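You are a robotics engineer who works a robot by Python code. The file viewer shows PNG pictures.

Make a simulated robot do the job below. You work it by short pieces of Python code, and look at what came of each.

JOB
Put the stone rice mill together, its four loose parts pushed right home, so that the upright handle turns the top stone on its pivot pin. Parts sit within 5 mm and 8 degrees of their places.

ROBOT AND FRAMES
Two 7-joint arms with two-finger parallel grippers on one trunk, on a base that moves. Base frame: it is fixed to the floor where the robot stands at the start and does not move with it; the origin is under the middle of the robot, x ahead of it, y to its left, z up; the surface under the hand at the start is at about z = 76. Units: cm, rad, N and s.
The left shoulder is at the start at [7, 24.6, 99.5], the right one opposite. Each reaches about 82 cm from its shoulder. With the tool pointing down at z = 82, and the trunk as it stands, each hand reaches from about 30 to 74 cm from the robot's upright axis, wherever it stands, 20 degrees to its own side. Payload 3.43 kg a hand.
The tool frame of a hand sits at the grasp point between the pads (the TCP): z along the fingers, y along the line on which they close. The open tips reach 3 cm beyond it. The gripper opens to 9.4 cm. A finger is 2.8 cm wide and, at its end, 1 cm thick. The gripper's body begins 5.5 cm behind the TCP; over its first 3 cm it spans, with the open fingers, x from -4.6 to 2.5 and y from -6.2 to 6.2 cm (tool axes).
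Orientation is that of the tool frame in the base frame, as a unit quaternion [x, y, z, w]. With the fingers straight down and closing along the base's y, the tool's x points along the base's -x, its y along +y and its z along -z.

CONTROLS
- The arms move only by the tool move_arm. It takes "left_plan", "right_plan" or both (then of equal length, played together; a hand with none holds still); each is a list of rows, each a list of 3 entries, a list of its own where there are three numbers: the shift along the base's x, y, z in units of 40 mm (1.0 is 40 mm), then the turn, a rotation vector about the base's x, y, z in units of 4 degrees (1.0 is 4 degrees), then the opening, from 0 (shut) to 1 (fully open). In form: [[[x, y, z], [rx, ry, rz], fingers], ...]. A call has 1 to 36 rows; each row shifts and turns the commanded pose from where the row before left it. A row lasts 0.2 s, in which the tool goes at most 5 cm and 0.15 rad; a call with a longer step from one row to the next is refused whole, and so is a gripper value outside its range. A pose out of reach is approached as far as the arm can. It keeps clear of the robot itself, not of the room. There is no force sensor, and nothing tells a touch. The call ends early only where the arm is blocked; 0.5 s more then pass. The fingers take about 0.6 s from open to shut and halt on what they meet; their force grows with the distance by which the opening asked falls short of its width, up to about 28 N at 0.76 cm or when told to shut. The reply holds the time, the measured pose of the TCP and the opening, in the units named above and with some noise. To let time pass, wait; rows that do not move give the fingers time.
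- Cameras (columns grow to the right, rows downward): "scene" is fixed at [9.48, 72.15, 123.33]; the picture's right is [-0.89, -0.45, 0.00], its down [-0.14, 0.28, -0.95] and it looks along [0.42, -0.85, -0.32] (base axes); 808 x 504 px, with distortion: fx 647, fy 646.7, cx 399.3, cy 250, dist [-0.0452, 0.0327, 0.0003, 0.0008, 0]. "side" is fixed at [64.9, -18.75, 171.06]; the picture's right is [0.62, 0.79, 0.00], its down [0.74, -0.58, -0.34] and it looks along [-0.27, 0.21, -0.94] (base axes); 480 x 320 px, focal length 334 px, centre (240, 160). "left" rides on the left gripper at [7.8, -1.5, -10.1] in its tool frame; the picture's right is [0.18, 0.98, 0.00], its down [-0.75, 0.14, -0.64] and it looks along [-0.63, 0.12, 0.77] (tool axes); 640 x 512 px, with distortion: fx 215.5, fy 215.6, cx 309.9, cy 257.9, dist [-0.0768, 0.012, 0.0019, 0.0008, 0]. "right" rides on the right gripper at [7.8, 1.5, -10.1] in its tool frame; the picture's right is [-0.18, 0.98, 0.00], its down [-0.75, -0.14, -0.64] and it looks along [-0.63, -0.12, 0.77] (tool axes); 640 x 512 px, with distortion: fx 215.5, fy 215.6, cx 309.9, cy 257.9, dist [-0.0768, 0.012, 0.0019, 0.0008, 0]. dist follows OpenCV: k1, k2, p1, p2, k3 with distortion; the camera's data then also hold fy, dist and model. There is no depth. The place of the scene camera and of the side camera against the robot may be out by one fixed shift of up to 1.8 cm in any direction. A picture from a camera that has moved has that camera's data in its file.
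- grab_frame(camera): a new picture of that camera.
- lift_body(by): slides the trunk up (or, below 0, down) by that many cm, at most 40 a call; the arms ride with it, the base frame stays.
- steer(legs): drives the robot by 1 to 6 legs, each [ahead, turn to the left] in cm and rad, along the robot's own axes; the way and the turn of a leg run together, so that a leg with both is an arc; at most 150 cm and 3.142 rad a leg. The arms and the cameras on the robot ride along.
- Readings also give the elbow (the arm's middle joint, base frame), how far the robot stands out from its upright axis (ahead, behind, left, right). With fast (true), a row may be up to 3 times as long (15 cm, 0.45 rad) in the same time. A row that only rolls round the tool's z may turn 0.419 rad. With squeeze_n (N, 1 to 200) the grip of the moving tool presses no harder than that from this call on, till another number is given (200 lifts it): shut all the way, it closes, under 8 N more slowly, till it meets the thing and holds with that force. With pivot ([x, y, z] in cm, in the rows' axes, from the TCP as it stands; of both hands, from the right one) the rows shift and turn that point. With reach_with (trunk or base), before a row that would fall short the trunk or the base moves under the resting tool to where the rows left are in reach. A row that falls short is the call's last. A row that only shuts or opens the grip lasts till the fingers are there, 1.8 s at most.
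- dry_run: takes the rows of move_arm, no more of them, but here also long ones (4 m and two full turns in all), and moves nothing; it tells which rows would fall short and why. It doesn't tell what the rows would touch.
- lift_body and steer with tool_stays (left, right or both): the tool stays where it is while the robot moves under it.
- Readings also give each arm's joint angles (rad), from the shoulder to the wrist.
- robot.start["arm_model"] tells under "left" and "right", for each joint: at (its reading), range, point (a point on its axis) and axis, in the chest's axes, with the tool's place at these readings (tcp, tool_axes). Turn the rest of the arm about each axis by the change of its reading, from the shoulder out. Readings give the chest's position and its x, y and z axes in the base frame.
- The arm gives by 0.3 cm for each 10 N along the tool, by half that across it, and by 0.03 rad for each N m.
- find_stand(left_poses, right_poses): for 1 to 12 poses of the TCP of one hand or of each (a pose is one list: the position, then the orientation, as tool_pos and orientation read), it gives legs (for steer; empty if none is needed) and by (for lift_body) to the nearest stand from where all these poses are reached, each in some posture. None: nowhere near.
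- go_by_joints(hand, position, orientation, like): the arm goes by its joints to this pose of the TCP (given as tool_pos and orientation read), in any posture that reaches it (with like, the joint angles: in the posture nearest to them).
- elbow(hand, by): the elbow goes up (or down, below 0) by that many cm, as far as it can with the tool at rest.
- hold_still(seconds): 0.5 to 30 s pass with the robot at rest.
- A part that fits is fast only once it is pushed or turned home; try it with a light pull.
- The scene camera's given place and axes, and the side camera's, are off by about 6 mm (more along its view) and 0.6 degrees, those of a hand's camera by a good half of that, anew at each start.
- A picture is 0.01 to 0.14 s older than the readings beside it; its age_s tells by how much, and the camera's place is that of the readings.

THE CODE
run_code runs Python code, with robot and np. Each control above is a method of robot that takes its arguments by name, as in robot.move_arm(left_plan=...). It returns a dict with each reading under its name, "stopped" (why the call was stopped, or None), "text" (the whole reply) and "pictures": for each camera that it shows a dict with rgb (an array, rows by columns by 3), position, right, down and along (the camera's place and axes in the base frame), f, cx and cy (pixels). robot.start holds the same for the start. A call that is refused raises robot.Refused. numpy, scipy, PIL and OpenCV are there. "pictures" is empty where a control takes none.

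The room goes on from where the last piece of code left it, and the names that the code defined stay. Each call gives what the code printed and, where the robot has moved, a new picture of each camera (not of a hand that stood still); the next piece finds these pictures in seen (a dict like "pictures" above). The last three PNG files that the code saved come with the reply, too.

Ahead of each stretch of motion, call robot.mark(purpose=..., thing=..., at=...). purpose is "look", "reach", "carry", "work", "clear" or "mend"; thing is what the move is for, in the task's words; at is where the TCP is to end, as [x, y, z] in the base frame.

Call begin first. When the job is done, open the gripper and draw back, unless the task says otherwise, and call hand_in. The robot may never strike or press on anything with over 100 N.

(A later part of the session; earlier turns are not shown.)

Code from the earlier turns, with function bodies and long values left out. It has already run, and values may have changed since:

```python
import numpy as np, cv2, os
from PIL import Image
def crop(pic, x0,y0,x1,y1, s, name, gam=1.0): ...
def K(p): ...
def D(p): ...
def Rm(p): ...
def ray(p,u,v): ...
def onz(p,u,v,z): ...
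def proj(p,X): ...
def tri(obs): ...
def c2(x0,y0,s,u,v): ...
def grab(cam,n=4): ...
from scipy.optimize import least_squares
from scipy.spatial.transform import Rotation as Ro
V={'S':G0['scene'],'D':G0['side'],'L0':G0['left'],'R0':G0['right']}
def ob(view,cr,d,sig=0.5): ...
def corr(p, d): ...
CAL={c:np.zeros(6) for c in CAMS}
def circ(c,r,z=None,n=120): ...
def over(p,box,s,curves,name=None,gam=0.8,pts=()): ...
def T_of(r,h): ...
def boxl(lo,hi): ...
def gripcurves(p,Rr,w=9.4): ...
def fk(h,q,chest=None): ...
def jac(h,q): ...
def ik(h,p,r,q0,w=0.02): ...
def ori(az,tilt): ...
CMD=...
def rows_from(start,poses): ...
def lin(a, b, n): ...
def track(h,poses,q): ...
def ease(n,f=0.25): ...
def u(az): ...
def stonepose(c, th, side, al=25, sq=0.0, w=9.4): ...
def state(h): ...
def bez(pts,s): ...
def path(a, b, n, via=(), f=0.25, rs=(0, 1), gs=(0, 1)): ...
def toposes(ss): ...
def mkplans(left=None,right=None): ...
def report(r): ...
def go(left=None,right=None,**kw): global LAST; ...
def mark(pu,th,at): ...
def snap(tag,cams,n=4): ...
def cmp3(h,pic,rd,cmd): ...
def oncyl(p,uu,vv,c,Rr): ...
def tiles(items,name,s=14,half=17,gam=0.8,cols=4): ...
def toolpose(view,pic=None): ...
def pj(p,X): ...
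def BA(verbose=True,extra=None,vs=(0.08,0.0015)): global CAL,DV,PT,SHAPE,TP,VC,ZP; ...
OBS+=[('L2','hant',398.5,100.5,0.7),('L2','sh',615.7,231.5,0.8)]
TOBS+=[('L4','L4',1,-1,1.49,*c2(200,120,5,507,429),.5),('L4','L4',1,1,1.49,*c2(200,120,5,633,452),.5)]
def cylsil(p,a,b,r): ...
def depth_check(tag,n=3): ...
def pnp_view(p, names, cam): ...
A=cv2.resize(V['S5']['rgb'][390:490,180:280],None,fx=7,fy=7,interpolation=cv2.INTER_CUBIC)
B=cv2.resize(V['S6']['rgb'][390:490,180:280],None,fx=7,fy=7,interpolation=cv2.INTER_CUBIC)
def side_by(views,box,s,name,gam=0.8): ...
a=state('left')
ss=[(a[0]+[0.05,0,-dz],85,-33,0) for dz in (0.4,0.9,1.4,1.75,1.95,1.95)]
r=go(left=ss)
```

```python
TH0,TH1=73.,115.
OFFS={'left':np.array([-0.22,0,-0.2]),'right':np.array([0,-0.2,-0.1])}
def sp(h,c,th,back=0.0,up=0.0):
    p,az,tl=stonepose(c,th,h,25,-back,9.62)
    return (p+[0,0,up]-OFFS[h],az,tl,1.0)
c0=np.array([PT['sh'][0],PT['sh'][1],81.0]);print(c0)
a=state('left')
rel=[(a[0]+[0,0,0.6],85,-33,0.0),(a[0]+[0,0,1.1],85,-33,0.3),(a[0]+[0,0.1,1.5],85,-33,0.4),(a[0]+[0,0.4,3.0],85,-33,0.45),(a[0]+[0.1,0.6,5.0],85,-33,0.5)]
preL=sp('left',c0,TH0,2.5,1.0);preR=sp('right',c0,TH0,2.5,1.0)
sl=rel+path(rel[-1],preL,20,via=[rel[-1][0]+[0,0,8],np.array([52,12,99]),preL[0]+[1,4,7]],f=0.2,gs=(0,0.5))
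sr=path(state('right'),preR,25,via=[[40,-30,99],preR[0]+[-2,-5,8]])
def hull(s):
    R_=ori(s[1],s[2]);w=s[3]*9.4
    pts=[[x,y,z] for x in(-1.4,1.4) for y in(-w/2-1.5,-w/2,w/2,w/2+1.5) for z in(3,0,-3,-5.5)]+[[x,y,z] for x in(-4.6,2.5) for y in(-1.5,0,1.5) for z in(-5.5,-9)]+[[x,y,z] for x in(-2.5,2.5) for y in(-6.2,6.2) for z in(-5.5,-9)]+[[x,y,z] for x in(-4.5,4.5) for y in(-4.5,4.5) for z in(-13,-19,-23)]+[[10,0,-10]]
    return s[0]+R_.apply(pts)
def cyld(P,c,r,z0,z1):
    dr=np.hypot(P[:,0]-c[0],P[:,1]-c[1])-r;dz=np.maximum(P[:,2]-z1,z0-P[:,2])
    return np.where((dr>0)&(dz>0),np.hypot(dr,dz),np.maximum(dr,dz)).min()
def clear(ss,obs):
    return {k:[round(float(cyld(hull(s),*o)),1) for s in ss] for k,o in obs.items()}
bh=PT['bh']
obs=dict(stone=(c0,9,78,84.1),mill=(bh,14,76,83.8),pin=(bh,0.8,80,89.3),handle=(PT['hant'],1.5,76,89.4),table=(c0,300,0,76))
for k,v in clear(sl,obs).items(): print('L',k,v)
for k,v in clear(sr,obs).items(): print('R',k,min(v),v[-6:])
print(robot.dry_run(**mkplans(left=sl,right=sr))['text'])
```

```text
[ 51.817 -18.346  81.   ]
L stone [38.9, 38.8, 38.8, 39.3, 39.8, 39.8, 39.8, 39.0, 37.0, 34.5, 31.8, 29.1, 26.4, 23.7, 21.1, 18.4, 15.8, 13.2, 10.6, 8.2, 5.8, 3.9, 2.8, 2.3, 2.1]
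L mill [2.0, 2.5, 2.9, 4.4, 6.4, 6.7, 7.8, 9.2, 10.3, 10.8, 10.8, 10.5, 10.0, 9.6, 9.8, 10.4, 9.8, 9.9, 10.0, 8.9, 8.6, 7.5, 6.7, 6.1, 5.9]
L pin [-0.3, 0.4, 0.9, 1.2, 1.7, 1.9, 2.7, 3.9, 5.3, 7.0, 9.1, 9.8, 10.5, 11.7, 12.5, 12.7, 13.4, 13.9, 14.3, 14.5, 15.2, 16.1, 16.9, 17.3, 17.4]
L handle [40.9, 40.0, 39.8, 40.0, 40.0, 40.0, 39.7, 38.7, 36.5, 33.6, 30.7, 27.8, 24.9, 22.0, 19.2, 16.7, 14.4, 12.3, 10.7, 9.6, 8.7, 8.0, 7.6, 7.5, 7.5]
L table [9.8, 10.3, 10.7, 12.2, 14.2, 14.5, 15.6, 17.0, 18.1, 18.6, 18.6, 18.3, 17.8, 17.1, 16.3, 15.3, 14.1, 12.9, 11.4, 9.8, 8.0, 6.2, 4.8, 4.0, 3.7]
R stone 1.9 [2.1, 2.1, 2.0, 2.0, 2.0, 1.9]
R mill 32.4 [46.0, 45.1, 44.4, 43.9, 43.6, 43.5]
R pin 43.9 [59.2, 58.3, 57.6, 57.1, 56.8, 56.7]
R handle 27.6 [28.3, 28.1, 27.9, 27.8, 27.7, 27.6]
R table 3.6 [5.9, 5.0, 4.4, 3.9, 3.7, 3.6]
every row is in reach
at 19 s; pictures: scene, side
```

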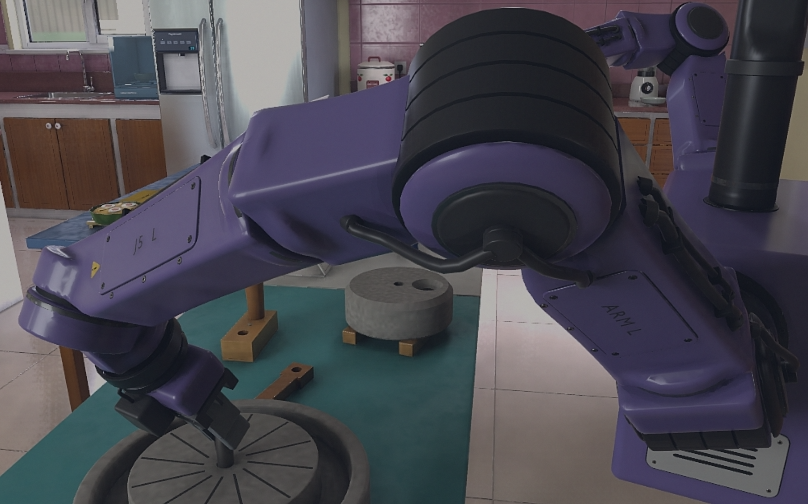

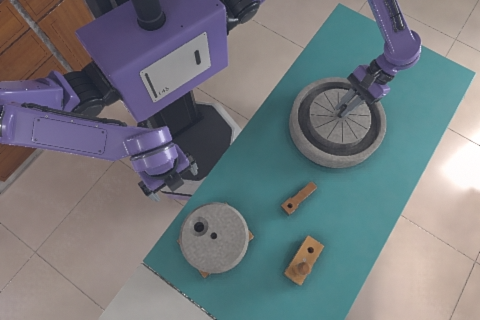

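```python
a=state('left')
rel=[(a[0]+[0,0,0.5],85,-33,0.0),(a[0]+[0,0,0.95],85,-33,0.0),(a[0]+[0,0,0.95],85,-33,0.38),(a[0]+[0,0.1,2.0],85,-33,0.42),(a[0]+[0,0.4,3.8],85,-33,0.46),(a[0]+[0.1,0.6,5.4],85,-33,0.5)]
mark('clear','pivot pin',rel[-1][0])
r=go(left=rel)
sl=path(state('left'),preL,23,via=[rel[-1][0]+[0,0,7],np.array([52,12,98]),preL[0]+[1,4,7]],f=0.2,gs=(0,0.5))
sr=path(state('right'),preR,23,via=[[40,-31,99],preR[0]+[-2,-6,8]])
for k,v in clear(sl,obs).items(): print('L',k,min(v[1:]))
for k,v in clear(sr,obs).items(): print('R',k,min(v))
mark('reach','top stone',sp('left',c0,TH0)[0])
r=go(left=sl,right=sr)
snap('9',['left','right','scene','side'])
cmp3('left',V['L9'],LAST,CMD['left'][0]);cmp3('right',V['R9'],LAST,CMD['right'][0])
```

```text
t 21.0 stopped None chest [-0.09, -0.08, 99.48]
left [46.68 33.01 93.74] err [-0.22  0.18 -0.11] rot [ 0.11  0.15 -0.2 ] w 4.7 q [2.875, 0.712, -0.017, 1.696, 0.311, -1.511, 1.789] elb [15.69, 43.74, 119.73]
right [ 38.22 -18.39  98.63] err [ 0.03 -0.04  0.06] rot [0. 0. 0.] w 9.42 q [2.96, 0.653, 0.609, 2.094, -0.175, -1.607, 1.274] elb [13.87, -40.96, 122.63]
L stone 2.1
L mill 5.9
L pin 2.7
L handle 7.5
L table 3.7
R stone 1.9
R mill 32.4
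R pin 43.9
R handle 27.6
R table 3.6
t 26.2 stopped None chest [-0.06, -0.04, 99.62]
left [55.83 -5.45 82.11] err [-0.13  0.06 -0.09] rot [0.01 0.22 0.09] w 9.2 q [1.84, 0.15, 0.724, 1.098, 0.796, -1.271, 1.541] elb [35.39, 27.15, 104.93]
right [ 47.88 -31.11  82.15] err [-0.01 -0.13  0.05] rot [ 0.06 -0.01 -0.26] w 9.42 q [2.499, 1.471, 0.319, 1.805, -0.009, -1.072, 1.759] elb [11.53, -53.47, 101.03]
left read-cmd [-0.13  0.06 -0.09] cam-cmd [-0.3  -0.12 -0.28] fk-cmd [-0.21  0.08 -0.12] fkrot [ 0.01 -0.1  -0.14]
right read-cmd [-0.01 -0.13  0.05] cam-cmd [-0.12 -0.19 -0.06] fk-cmd [-0.15 -0.07 -0.13] fkrot [-0.08 -0.04  0.05]
at 26 s; pictures: scene, right, left, side
```

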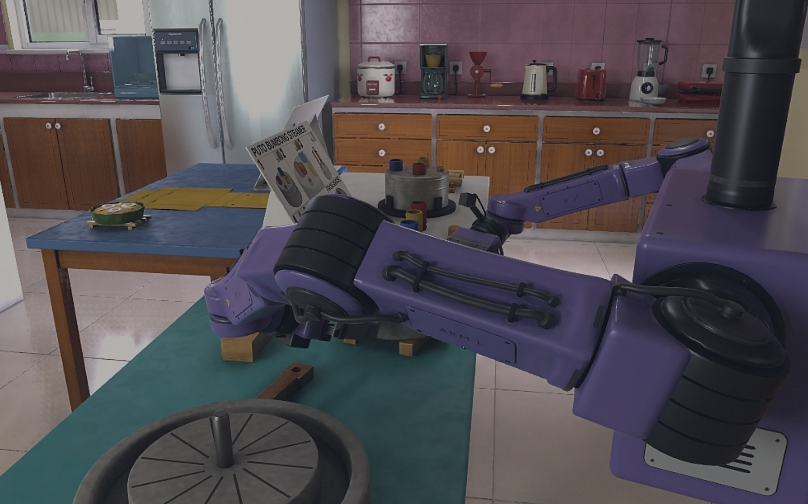

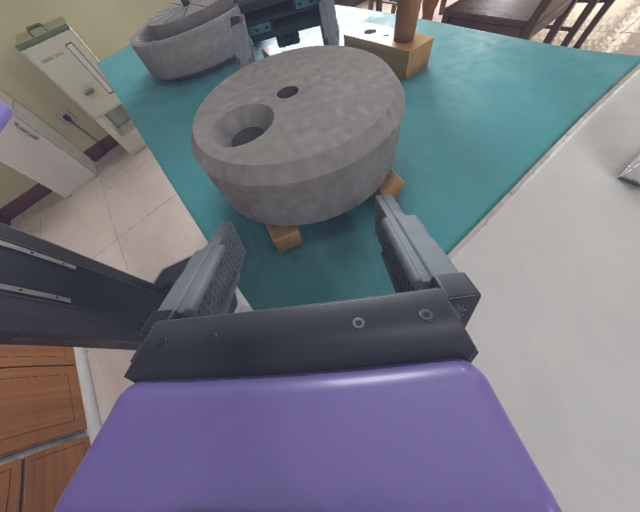

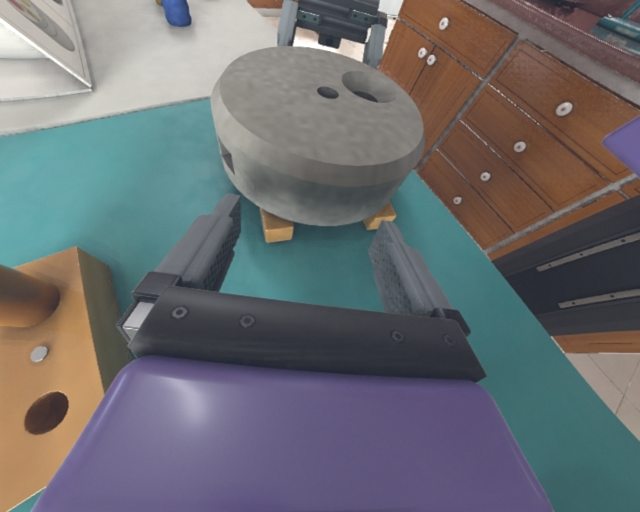

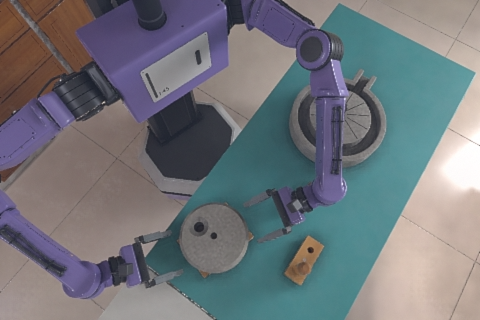

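```python
crop(V['L9'],200,35,440,255,6,'a.png',0.9)
crop(V['R9'],180,35,420,260,6,'b.png',0.9)
Sc=corr(V['S9'],CAL['scene']);bh=PT['bh']
over(Sc,(195,400,255,480),12,cylsil(Sc,bh,bh+[0,0,5.2],0.77)+[circ(bh+[0,0,5.5],0.55),circ(bh,0.82)],'c.png',0.65)
```

```text
at 26 s; pictures: a.png, b.png, c.png
```

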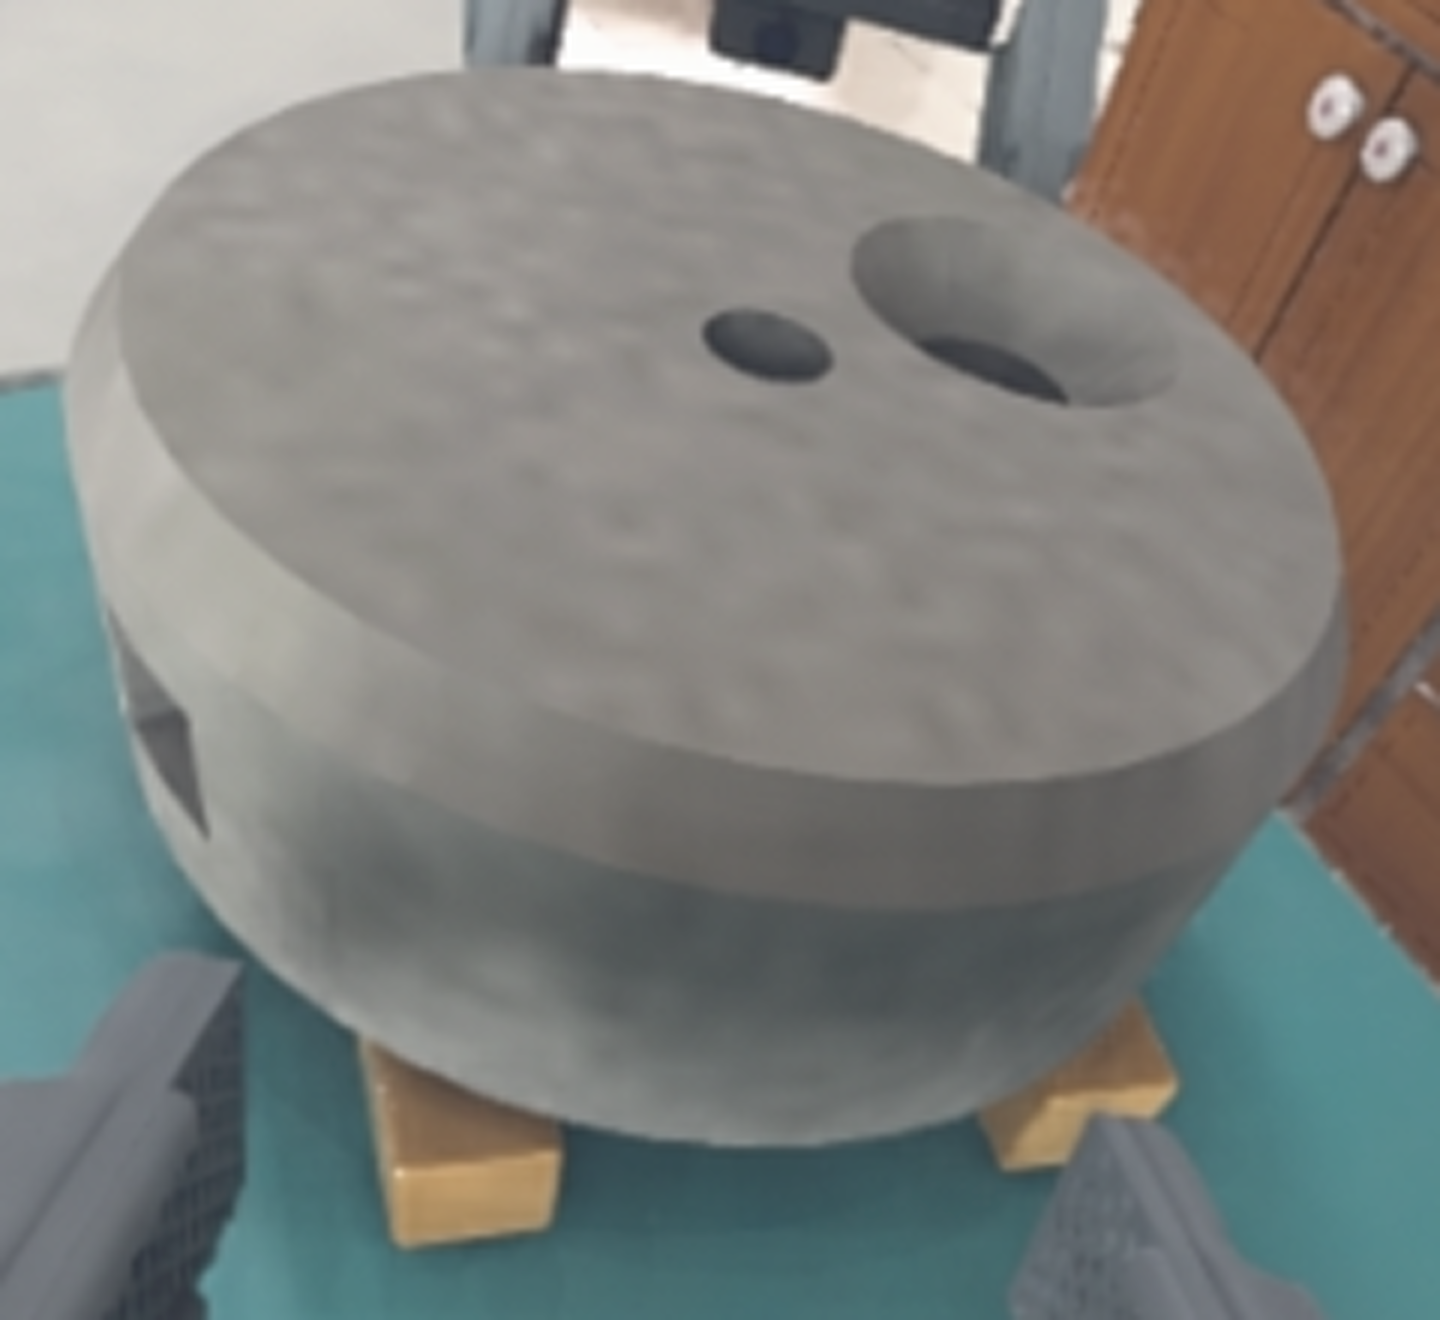

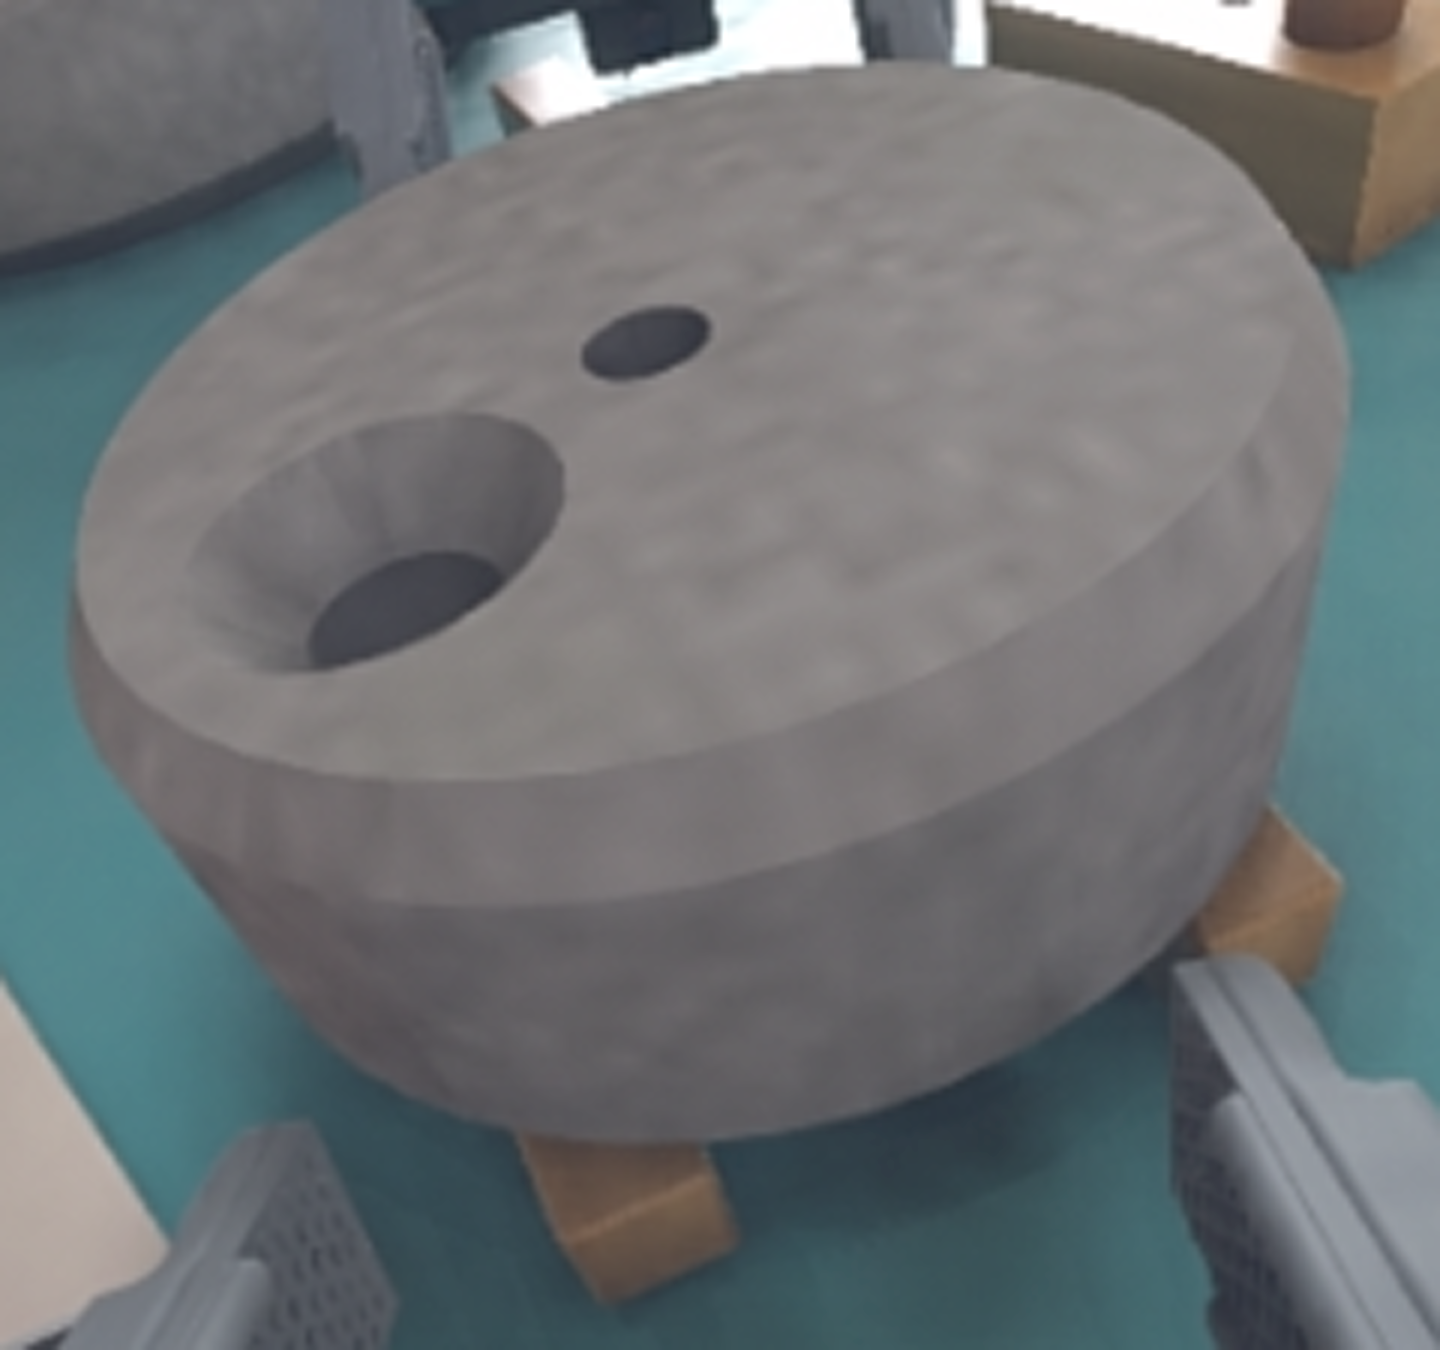

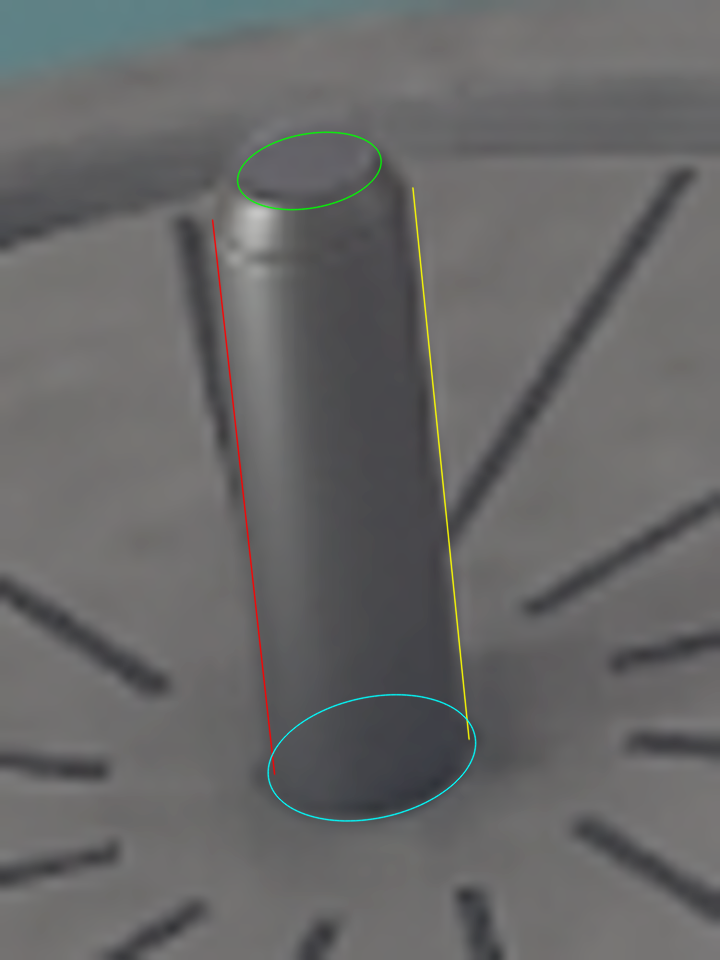

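```python
ob('L9',(200,35,6),dict(sh=(768,345),b2b=(397,1168),b2bb=(400,1247),b2a=(562,1149),b2ab=(551,1226),b1a=(1178,1080),b1b=(1028,1102),b1bb=(1003,1170),k2u=(188,713),k2l=(210,842),k1u=(106,603)),0.6)
ob('L1',(400,110,6),dict(k1u=(374,333),k2u=(325,457),k2l=(250,474)),0.5)
ob('R9',(180,35,6),dict(sh=(646,343),b1c=(568,1243),b2d=(1342,881),st3=(1377,96),st3b=(1357,266)),0.6)
OBS.append(('L9','screw',39.3,353.5,1.0))
TOBS+=[('L9','L9',1,-1,9.2,*c2(200,35,6,243,963),.4),('L9','L9',1,1,9.2,*c2(200,35,6,1095,1113),.4),('R9','R9',1,-1,9.42,*c2(180,35,6,305,1120),.4),('R9','R9',1,1,9.42,*c2(180,35,6,1172,964),.4)]
s=BA()
sh=PT['sh'];print(sh,PT['bh'],PT['k1u'],PT['k2u'],PT['k2l'])
for h,v,w in(('left','L9',9.2),('right','R9',9.42)):
    p,q=TP[v];print(h,'off',p-CMD[h][0])
    for sg in(-1,1):
        X=p+q.apply([1.38,sg*(w/2+.11),3.0])-sh;print('  tip along,across,z',X@u(TH0),X@u(TH0+90),X[2],'r',np.hypot(*X[:2]))
cs=[circ(sh,8.2),circ(sh,9,sh[2]-1.0),circ(sh,9,sh[2]-5.7),circ(sh,8.7,sh[2]-6),circ(sh,0.88)]
over(VC['L9'],(200,35,440,255),5,cs,'a.png');over(VC['R9'],(180,35,420,260),5,cs,'b.png')
```

```text
scene [1.342 0.173 0.056] [-0.151 -0.727 -0.296]
side [-0.402  0.132 -0.321] [-0.028  0.371  0.267]
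left [ 0.065 -0.002  0.382] [-0.016 -0.021  0.146]
right [ 0.349 -0.157  0.336] [ 0.174  0.031 -0.205]
{'bed': 83.86, 'stone': 84.13, 'arm': 77.74, 'stand': 79.37, 'bat': 78.01, 'table': 75.94} shape [1.377 0.11  2.954]
L0 [0.13 0.02 0.  ] [ 0.04 -0.08 -0.05] tcp [ 42.815  14.275 107.701]
R0 [ 0.05 -0.05  0.  ] [-0.04 -0.03  0.02] tcp [ 38.162 -18.526  98.441]
L1 [ 0.07 -0.05 -0.03] [-0.03  0.01  0.03] tcp [67.501  2.427 91.532]
L2 [-0.04 -0.03  0.02] [-0.    0.02 -0.01] tcp [69.528  0.71  85.188]
L4 [ 0.02 -0.1   0.  ] [-0.06 -0.   -0.  ] tcp [46.352 32.224 93.608]
L9 [-0.02  0.01 -0.14] [-0.  0. -0.] tcp [55.714 -5.554 82.023]
R9 [-0.    0.06  0.03] [ 0.07  0.03 -0.01] tcp [ 47.742 -31.189  81.992]
bad ('L9', 'b1b') [ 2.648 -0.766]
badT ('S1', 'L1', -1, 1) [1.223 0.218]
cost 69.70098120495881 451 213
[ 51.799 -18.331  84.126] [46.465 31.406 83.857] [ 60.519 -16.354  81.73 ] [ 59.616 -13.906  81.974] [ 59.622 -13.988  79.857]
left off [-0.245 -0.04  -0.176]
  tip along,across,z 10.050867303650291 -4.711398854899308 -2.131485989051029 r 11.100324892791786
  tip along,across,z 10.071769415754956 4.708563762203523 -2.1151337997546733 r 11.118053420759999
right off [-0.152 -0.212 -0.107]
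  tip along,across,z -10.14725198939135 4.917425754323167 -2.133500255218351 r 11.2759832824232
  tip along,across,z -10.212781649602258 -4.722320501618058 -2.157953980901567 r 11.251720754731467
at 26 s; pictures: a.png, b.png
```

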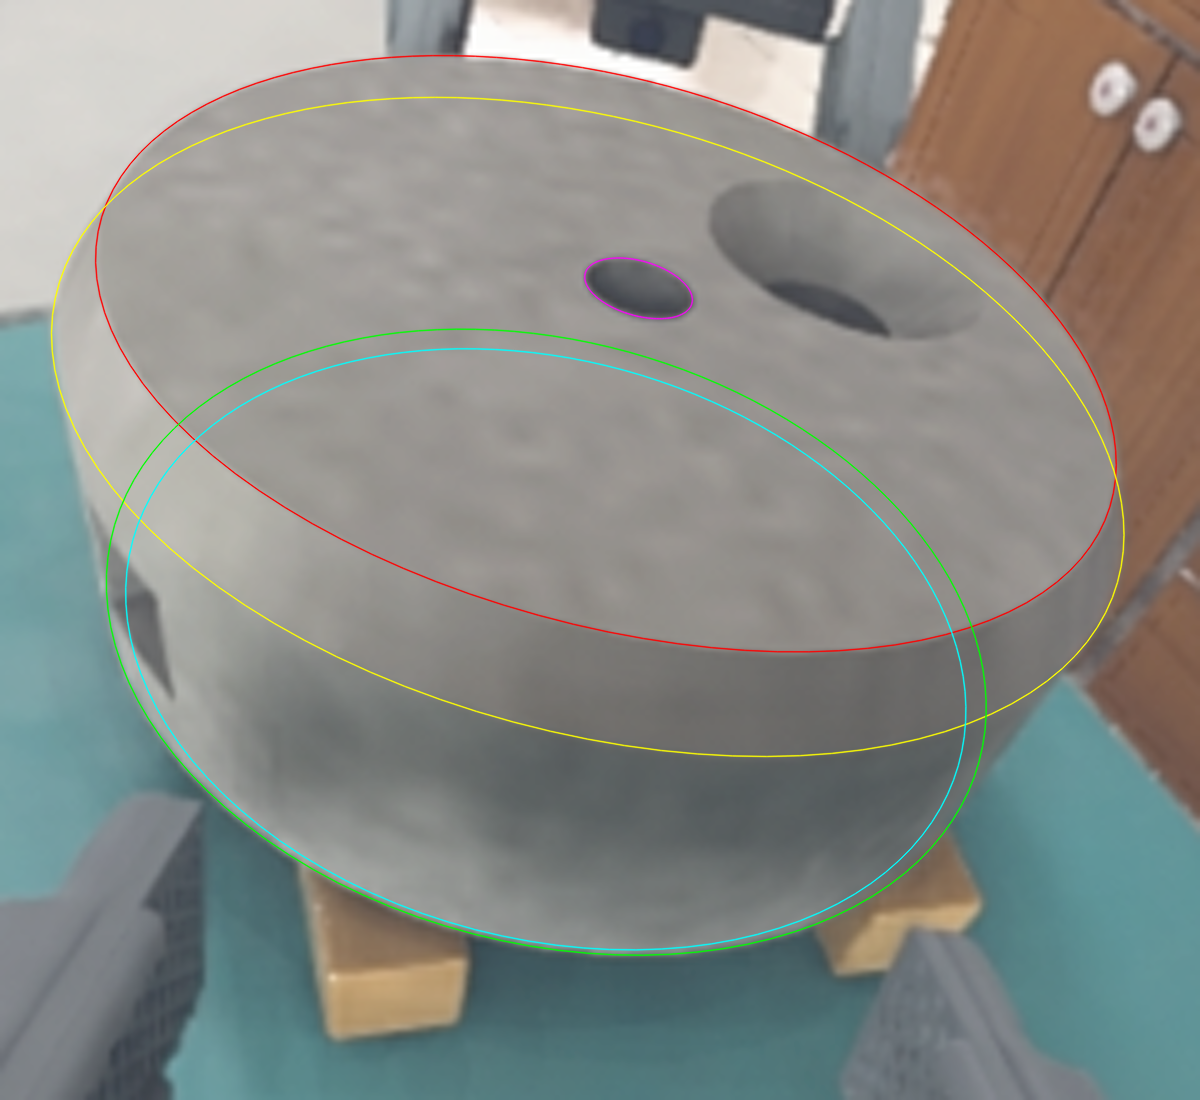

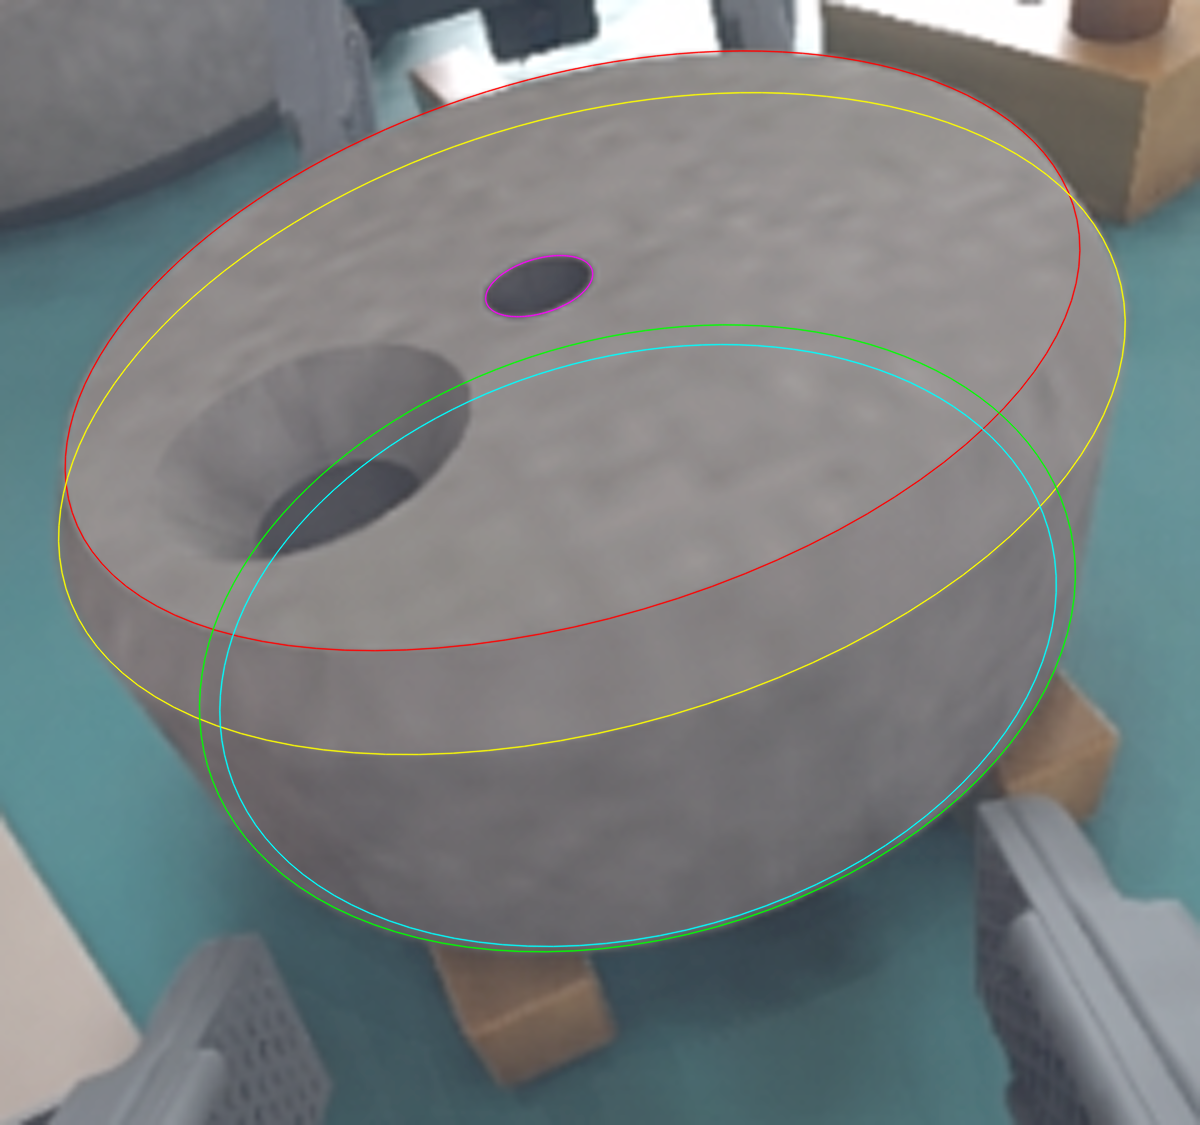

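```python
OFFS={'left':np.array([-0.245,-0.04,-0.18]),'right':np.array([-0.15,-0.21,-0.11])}
c0=np.array([sh[0],sh[1],81.1])
seq=[(2.2,0.75),(1.6,0.45),(0.9,0.15),(0.35,0.0),(0.0,0.0),(-0.3,-0.06),(-0.6,-0.13),(-0.9,-0.19),(-1.15,-0.24),(-1.2,-0.25)]
sl=[sp('left',c0,TH0,b,z) for b,z in seq];sr=[sp('right',c0,TH0,b,z) for b,z in seq]
mark('reach','top stone',sp('left',c0,TH0)[0])
r=go(left=sl,right=sr)
snap('10',['left','right','scene','side'])
def sqinfo(th):
    for h in('left','right'):
        p,q=T_of(LAST,h);e=p-CMD[h][0]
        print(h,'give along',round(e@u(th),2),'across',round(e@u(th+90),2),'z',round(e[2],2))
    pl,_=T_of(LAST,'left');pr,_=T_of(LAST,'right');print('gap',np.linalg.norm(pl-pr),'cmd gap',np.linalg.norm(CMD['left'][0]-CMD['right'][0]),LAST['chest axes'])
sqinfo(TH0)
cs=[circ(sh,8.2),circ(sh,9,sh[2]-1.0),circ(sh,0.88)]
over(corr(V['L10'],CAL['left']),(180,30,460,290),4,cs,'a.png');over(corr(V['R10'],CAL['right']),(160,30,440,290),4,cs,'b.png')
```

```text
t 28.4 stopped None chest [-0.25, 0.04, 99.68]
left [54.95 -7.81 81.21] err [0.07 1.19 0.18] rot [ 0.13 -0.21  0.06] w 9.31 q [1.815, 0.101, 0.733, 1.086, 0.794, -1.218, 1.518] elb [35.43, 25.49, 104.81]
right [ 48.83 -28.7   81.01] err [-0.28 -1.29  0.05] rot [ 0.35 -0.07 -0.08] w 9.42 q [2.349, 1.342, 0.382, 1.801, 0.133, -0.976, 1.609] elb [14.07, -52.79, 103.13]
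left give along 1.16 across 0.29 z 0.18
right give along -1.31 across -0.11 z 0.05
gap 21.768934287190085 cmd gap 19.300684984729838 [[1.0, -0.0005, 0.0023], [0.0005, 1.0, 0.0], [-0.0023, 0.0, 1.0]]
at 28 s; pictures: scene, right, left, side, a.png, b.png
```

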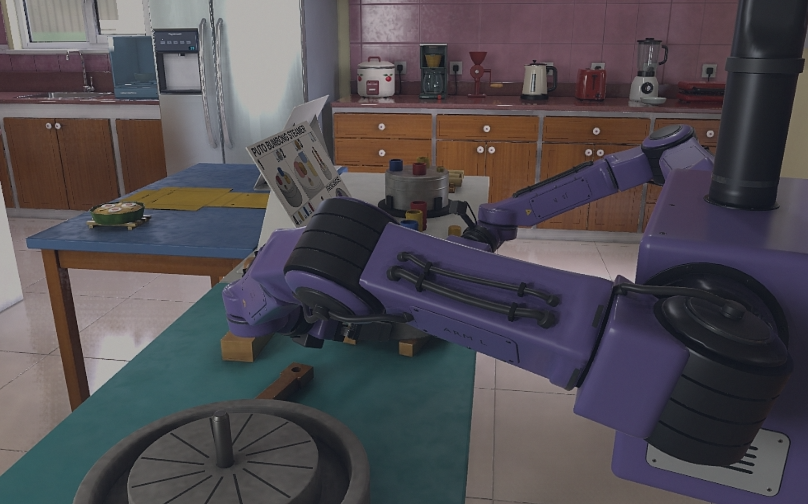

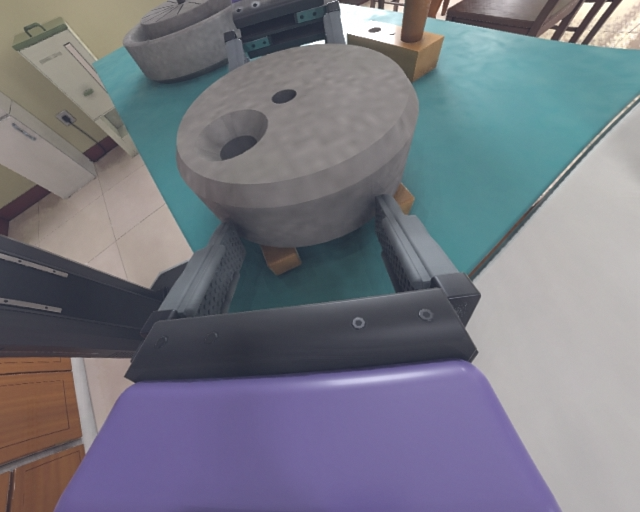

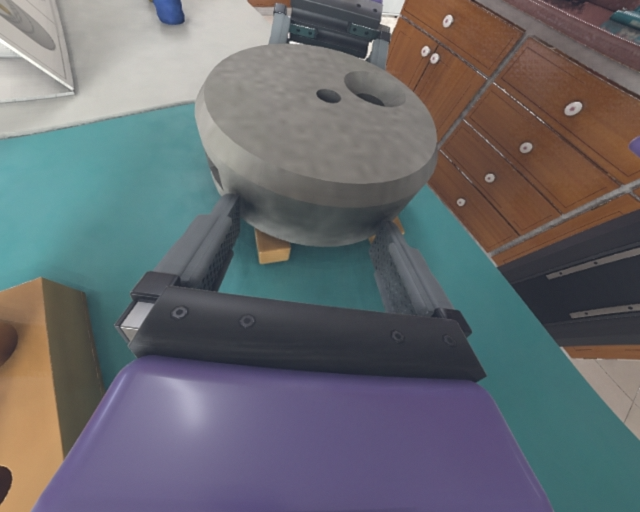

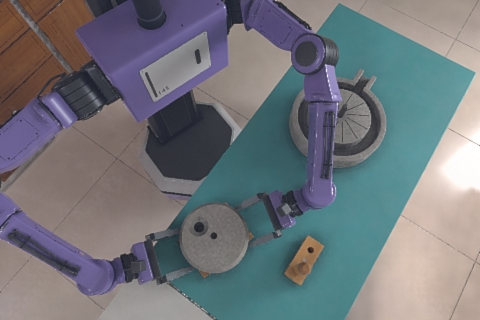

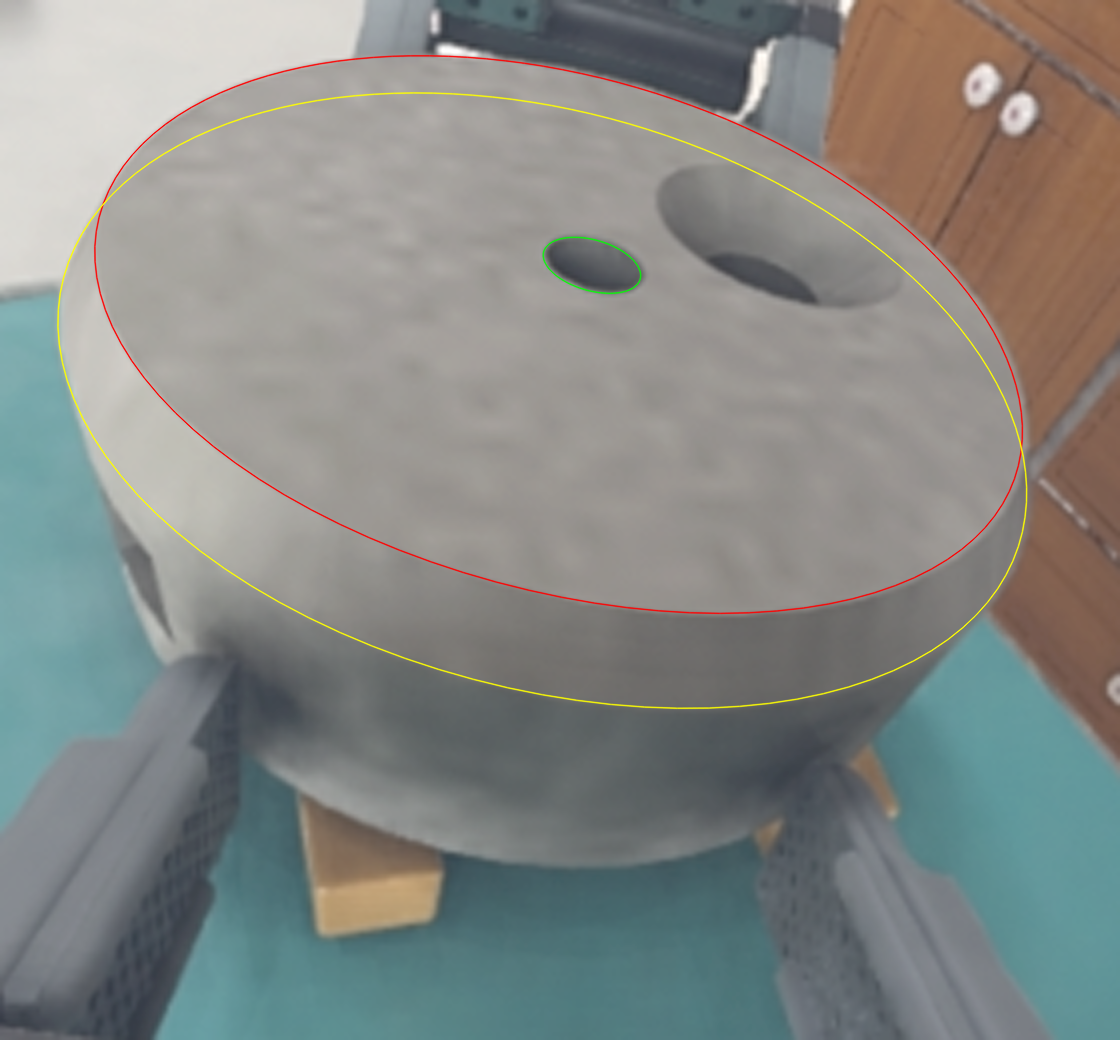

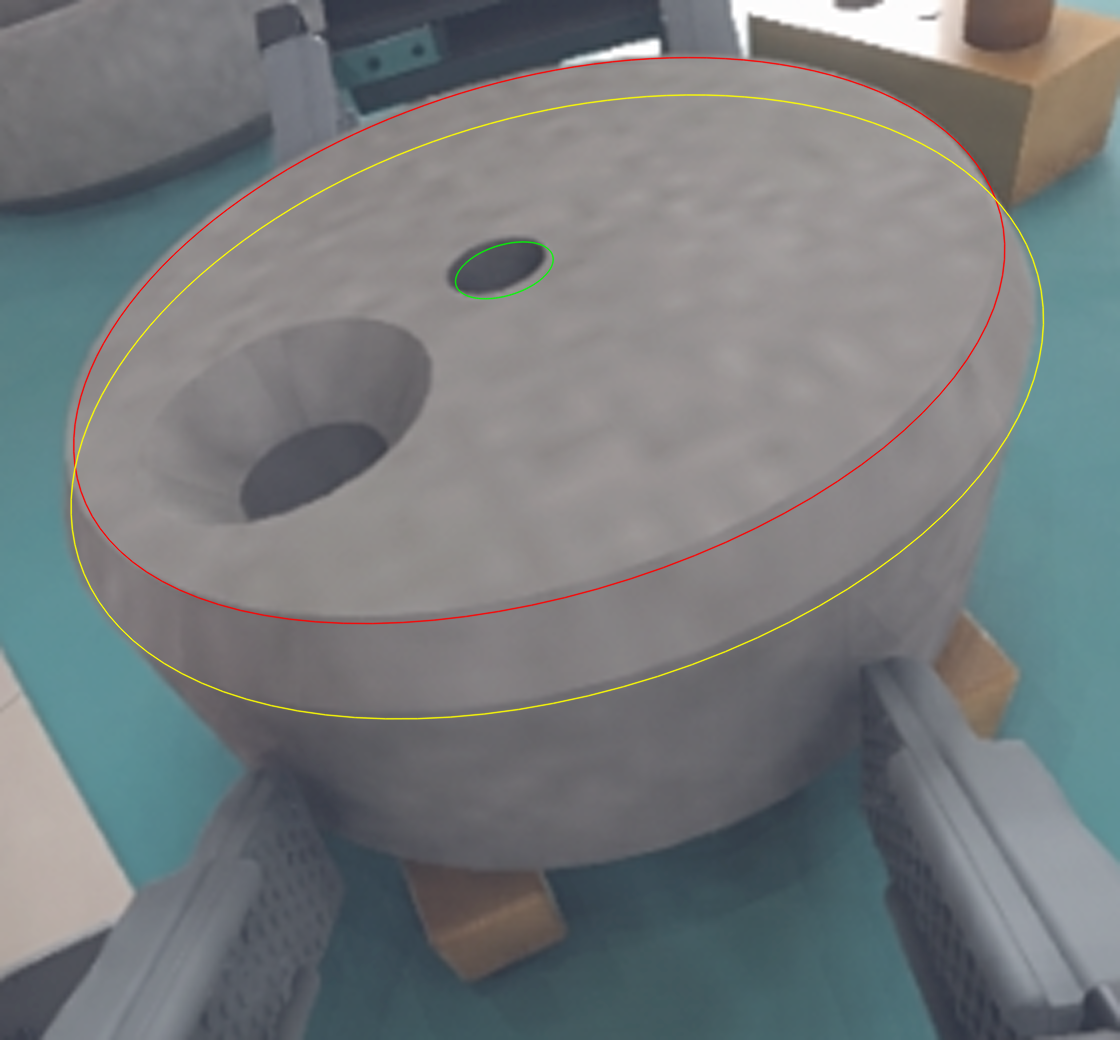

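```python
from scipy.ndimage import map_coordinates, gaussian_filter
def edges(p,curve,rng=4.0,pol=0,minc=2.0):
    # subpixel edge points across a projected curve
    g=gaussian_filter(p['rgb'].astype(float),(0.7,0.7,0))
    q=pj(p,curve);t=np.gradient(q,axis=0);t/=np.linalg.norm(t,axis=1)[:,None]+1e-9;n=np.c_[t[:,1],-t[:,0]]
    s=np.arange(-rng,rng+.01,0.25);out=[]
    for i in range(len(q)):
        xy=q[i]+s[:,None]*n[i]
        if xy.min()<1 or xy[:,0].max()>g.shape[1]-2 or xy[:,1].max()>g.shape[0]-2: continue
        pr=np.stack([map_coordinates(g[...,k],[xy[:,1],xy[:,0]],order=1) for k in range(3)],1)
        d=(pr[4:]-pr[:-4]);m=np.linalg.norm(d,axis=1)/np.sqrt(3)
        if pol: m=m*(np.sign(d.sum(1))==pol)
        j=m.argmax()
        if m[j]<minc or j<2 or j>len(m)-3: continue
        w=np.maximum(m[max(j-4,0):j+5]-0.6*m[j],0);sj=(s[2:-2][max(j-4,0):j+5]*w).sum()/w.sum()
        out.append((i,q[i]+sj*n[i],n[i]))
    return out
def fitcurves(pics,model,x0,prior,rngs=(5,2.5,1.5),minc=2.0):
    # model(x,pic_index)-> list of 3D curves
    x=np.array(x0,float)
    for rng in rngs:
        E=[[edges(p,c,rng,minc=minc) for c in model(x,k)] for k,p in enumerate(pics)]
        def res(x):
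            r=[]
            for k,p in enumerate(pics):
                for c,e in zip(model(x,k),E[k]):
                    if e:
                        q=pj(p,c[[a[0] for a in e]]);r.append(((q-np.array([a[1] for a in e]))*np.array([a[2] for a in e])).sum(1))
            return np.r_[np.concatenate(r),(x-x0)/prior*0.3]
        s=least_squares(res,x,loss='cauchy',f_scale=0.4,x_scale=prior);x=s.x
    return x,np.median(np.abs(s.fun)),len(s.fun)
def stonemodel(x,k):
    Rr=Ro.from_rotvec([x[3],x[4],0]);z=np.zeros(3)
    return [x[:3]+Rr.apply(circ(z,8.2,0,160)),x[:3]+Rr.apply(circ(z,0.89,0,40))]
def stonefit(tag,guess):
    out={}
    for h,v in(('left','L'+tag),('right','R'+tag)):
        p=corr(V[v],CAL[h]);x,e,n=fitcurves([p],stonemodel,np.r_[guess,0,0],np.array([1,1,1,.05,.05]),rngs=(7,3,1.5))
        tp,tq=toolpose(v);out[h]=x
        print(h,'stone',x[:3].round(2),'tilt',np.degrees(x[3:]).round(2),'in tool',tq.inv().apply(x[:3]-tp).round(2),'res',round(e,2),n)
    return out
stonefit('10',sh)
sl=[sp('left',c0,TH0,-1.2,-0.25+z) for z in (0.15,0.5,1.0,1.5,1.85,2.0)];sr=[sp('right',c0,TH0,-1.2,-0.25+z) for z in (0.15,0.5,1.0,1.5,1.85,2.0)]
mark('carry','top stone',sp('left',[bh[0],bh[1],86.9],TH1)[0])
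r=go(left=sl,right=sr)
snap('11',['left','right','scene'])
sqinfo(TH0)
f11=stonefit('11',sh+[0,0,1.5])
side_by(['L10','L11'],(180,30,460,290),2.5,'a.png');side_by(['R10','R11'],(160,30,440,290),2.5,'b.png')
```

```text
left stone [ 51.77 -18.26  84.18] tilt [-0.05  0.11] in tool [ 7.38 -0.07  8.57] res 0.09 195
right stone [ 51.7  -18.22  84.2 ] tilt [-0.15  0.  ] in tool [ 7.43 -0.05  8.54] res 0.07 193
t 30.2 stopped None chest [0.27, -0.18, 99.7]
left [55.35 -7.93 82.64] err [ 0.47  1.07 -0.39] rot [ 1.44 -0.12  0.36] w 9.31 q [1.869, 0.103, 0.728, 1.115, 0.785, -1.206, 1.553] elb [35.32, 25.47, 106.26]
right [ 49.22 -28.4   82.39] err [ 0.11 -0.99 -0.57] rot [-1.07  0.07 -0.42] w 9.42 q [2.456, 1.356, 0.337, 1.834, 0.058, -0.962, 1.695] elb [13.71, -52.89, 103.4]
left give along 1.16 across -0.13 z -0.39
right give along -0.91 across -0.4 z -0.57
gap 21.369611601524255 cmd gap 19.300684984729838 [[1.0, 0.0002, -0.003], [-0.0002, 1.0, 0.0005], [0.003, -0.0005, 1.0]]
left stone [ 52.09 -18.16  85.86] tilt [ 1.45 -0.95] in tool [7.72 0.15 8.17] res 0.14 32
right stone [ 51.94 -18.29  85.68] tilt [-0.81  1.13] in tool [ 7.57 -0.31  8.08] res 0.1 32
at 30 s; pictures: scene, right, left, side, a.png, b.png
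```

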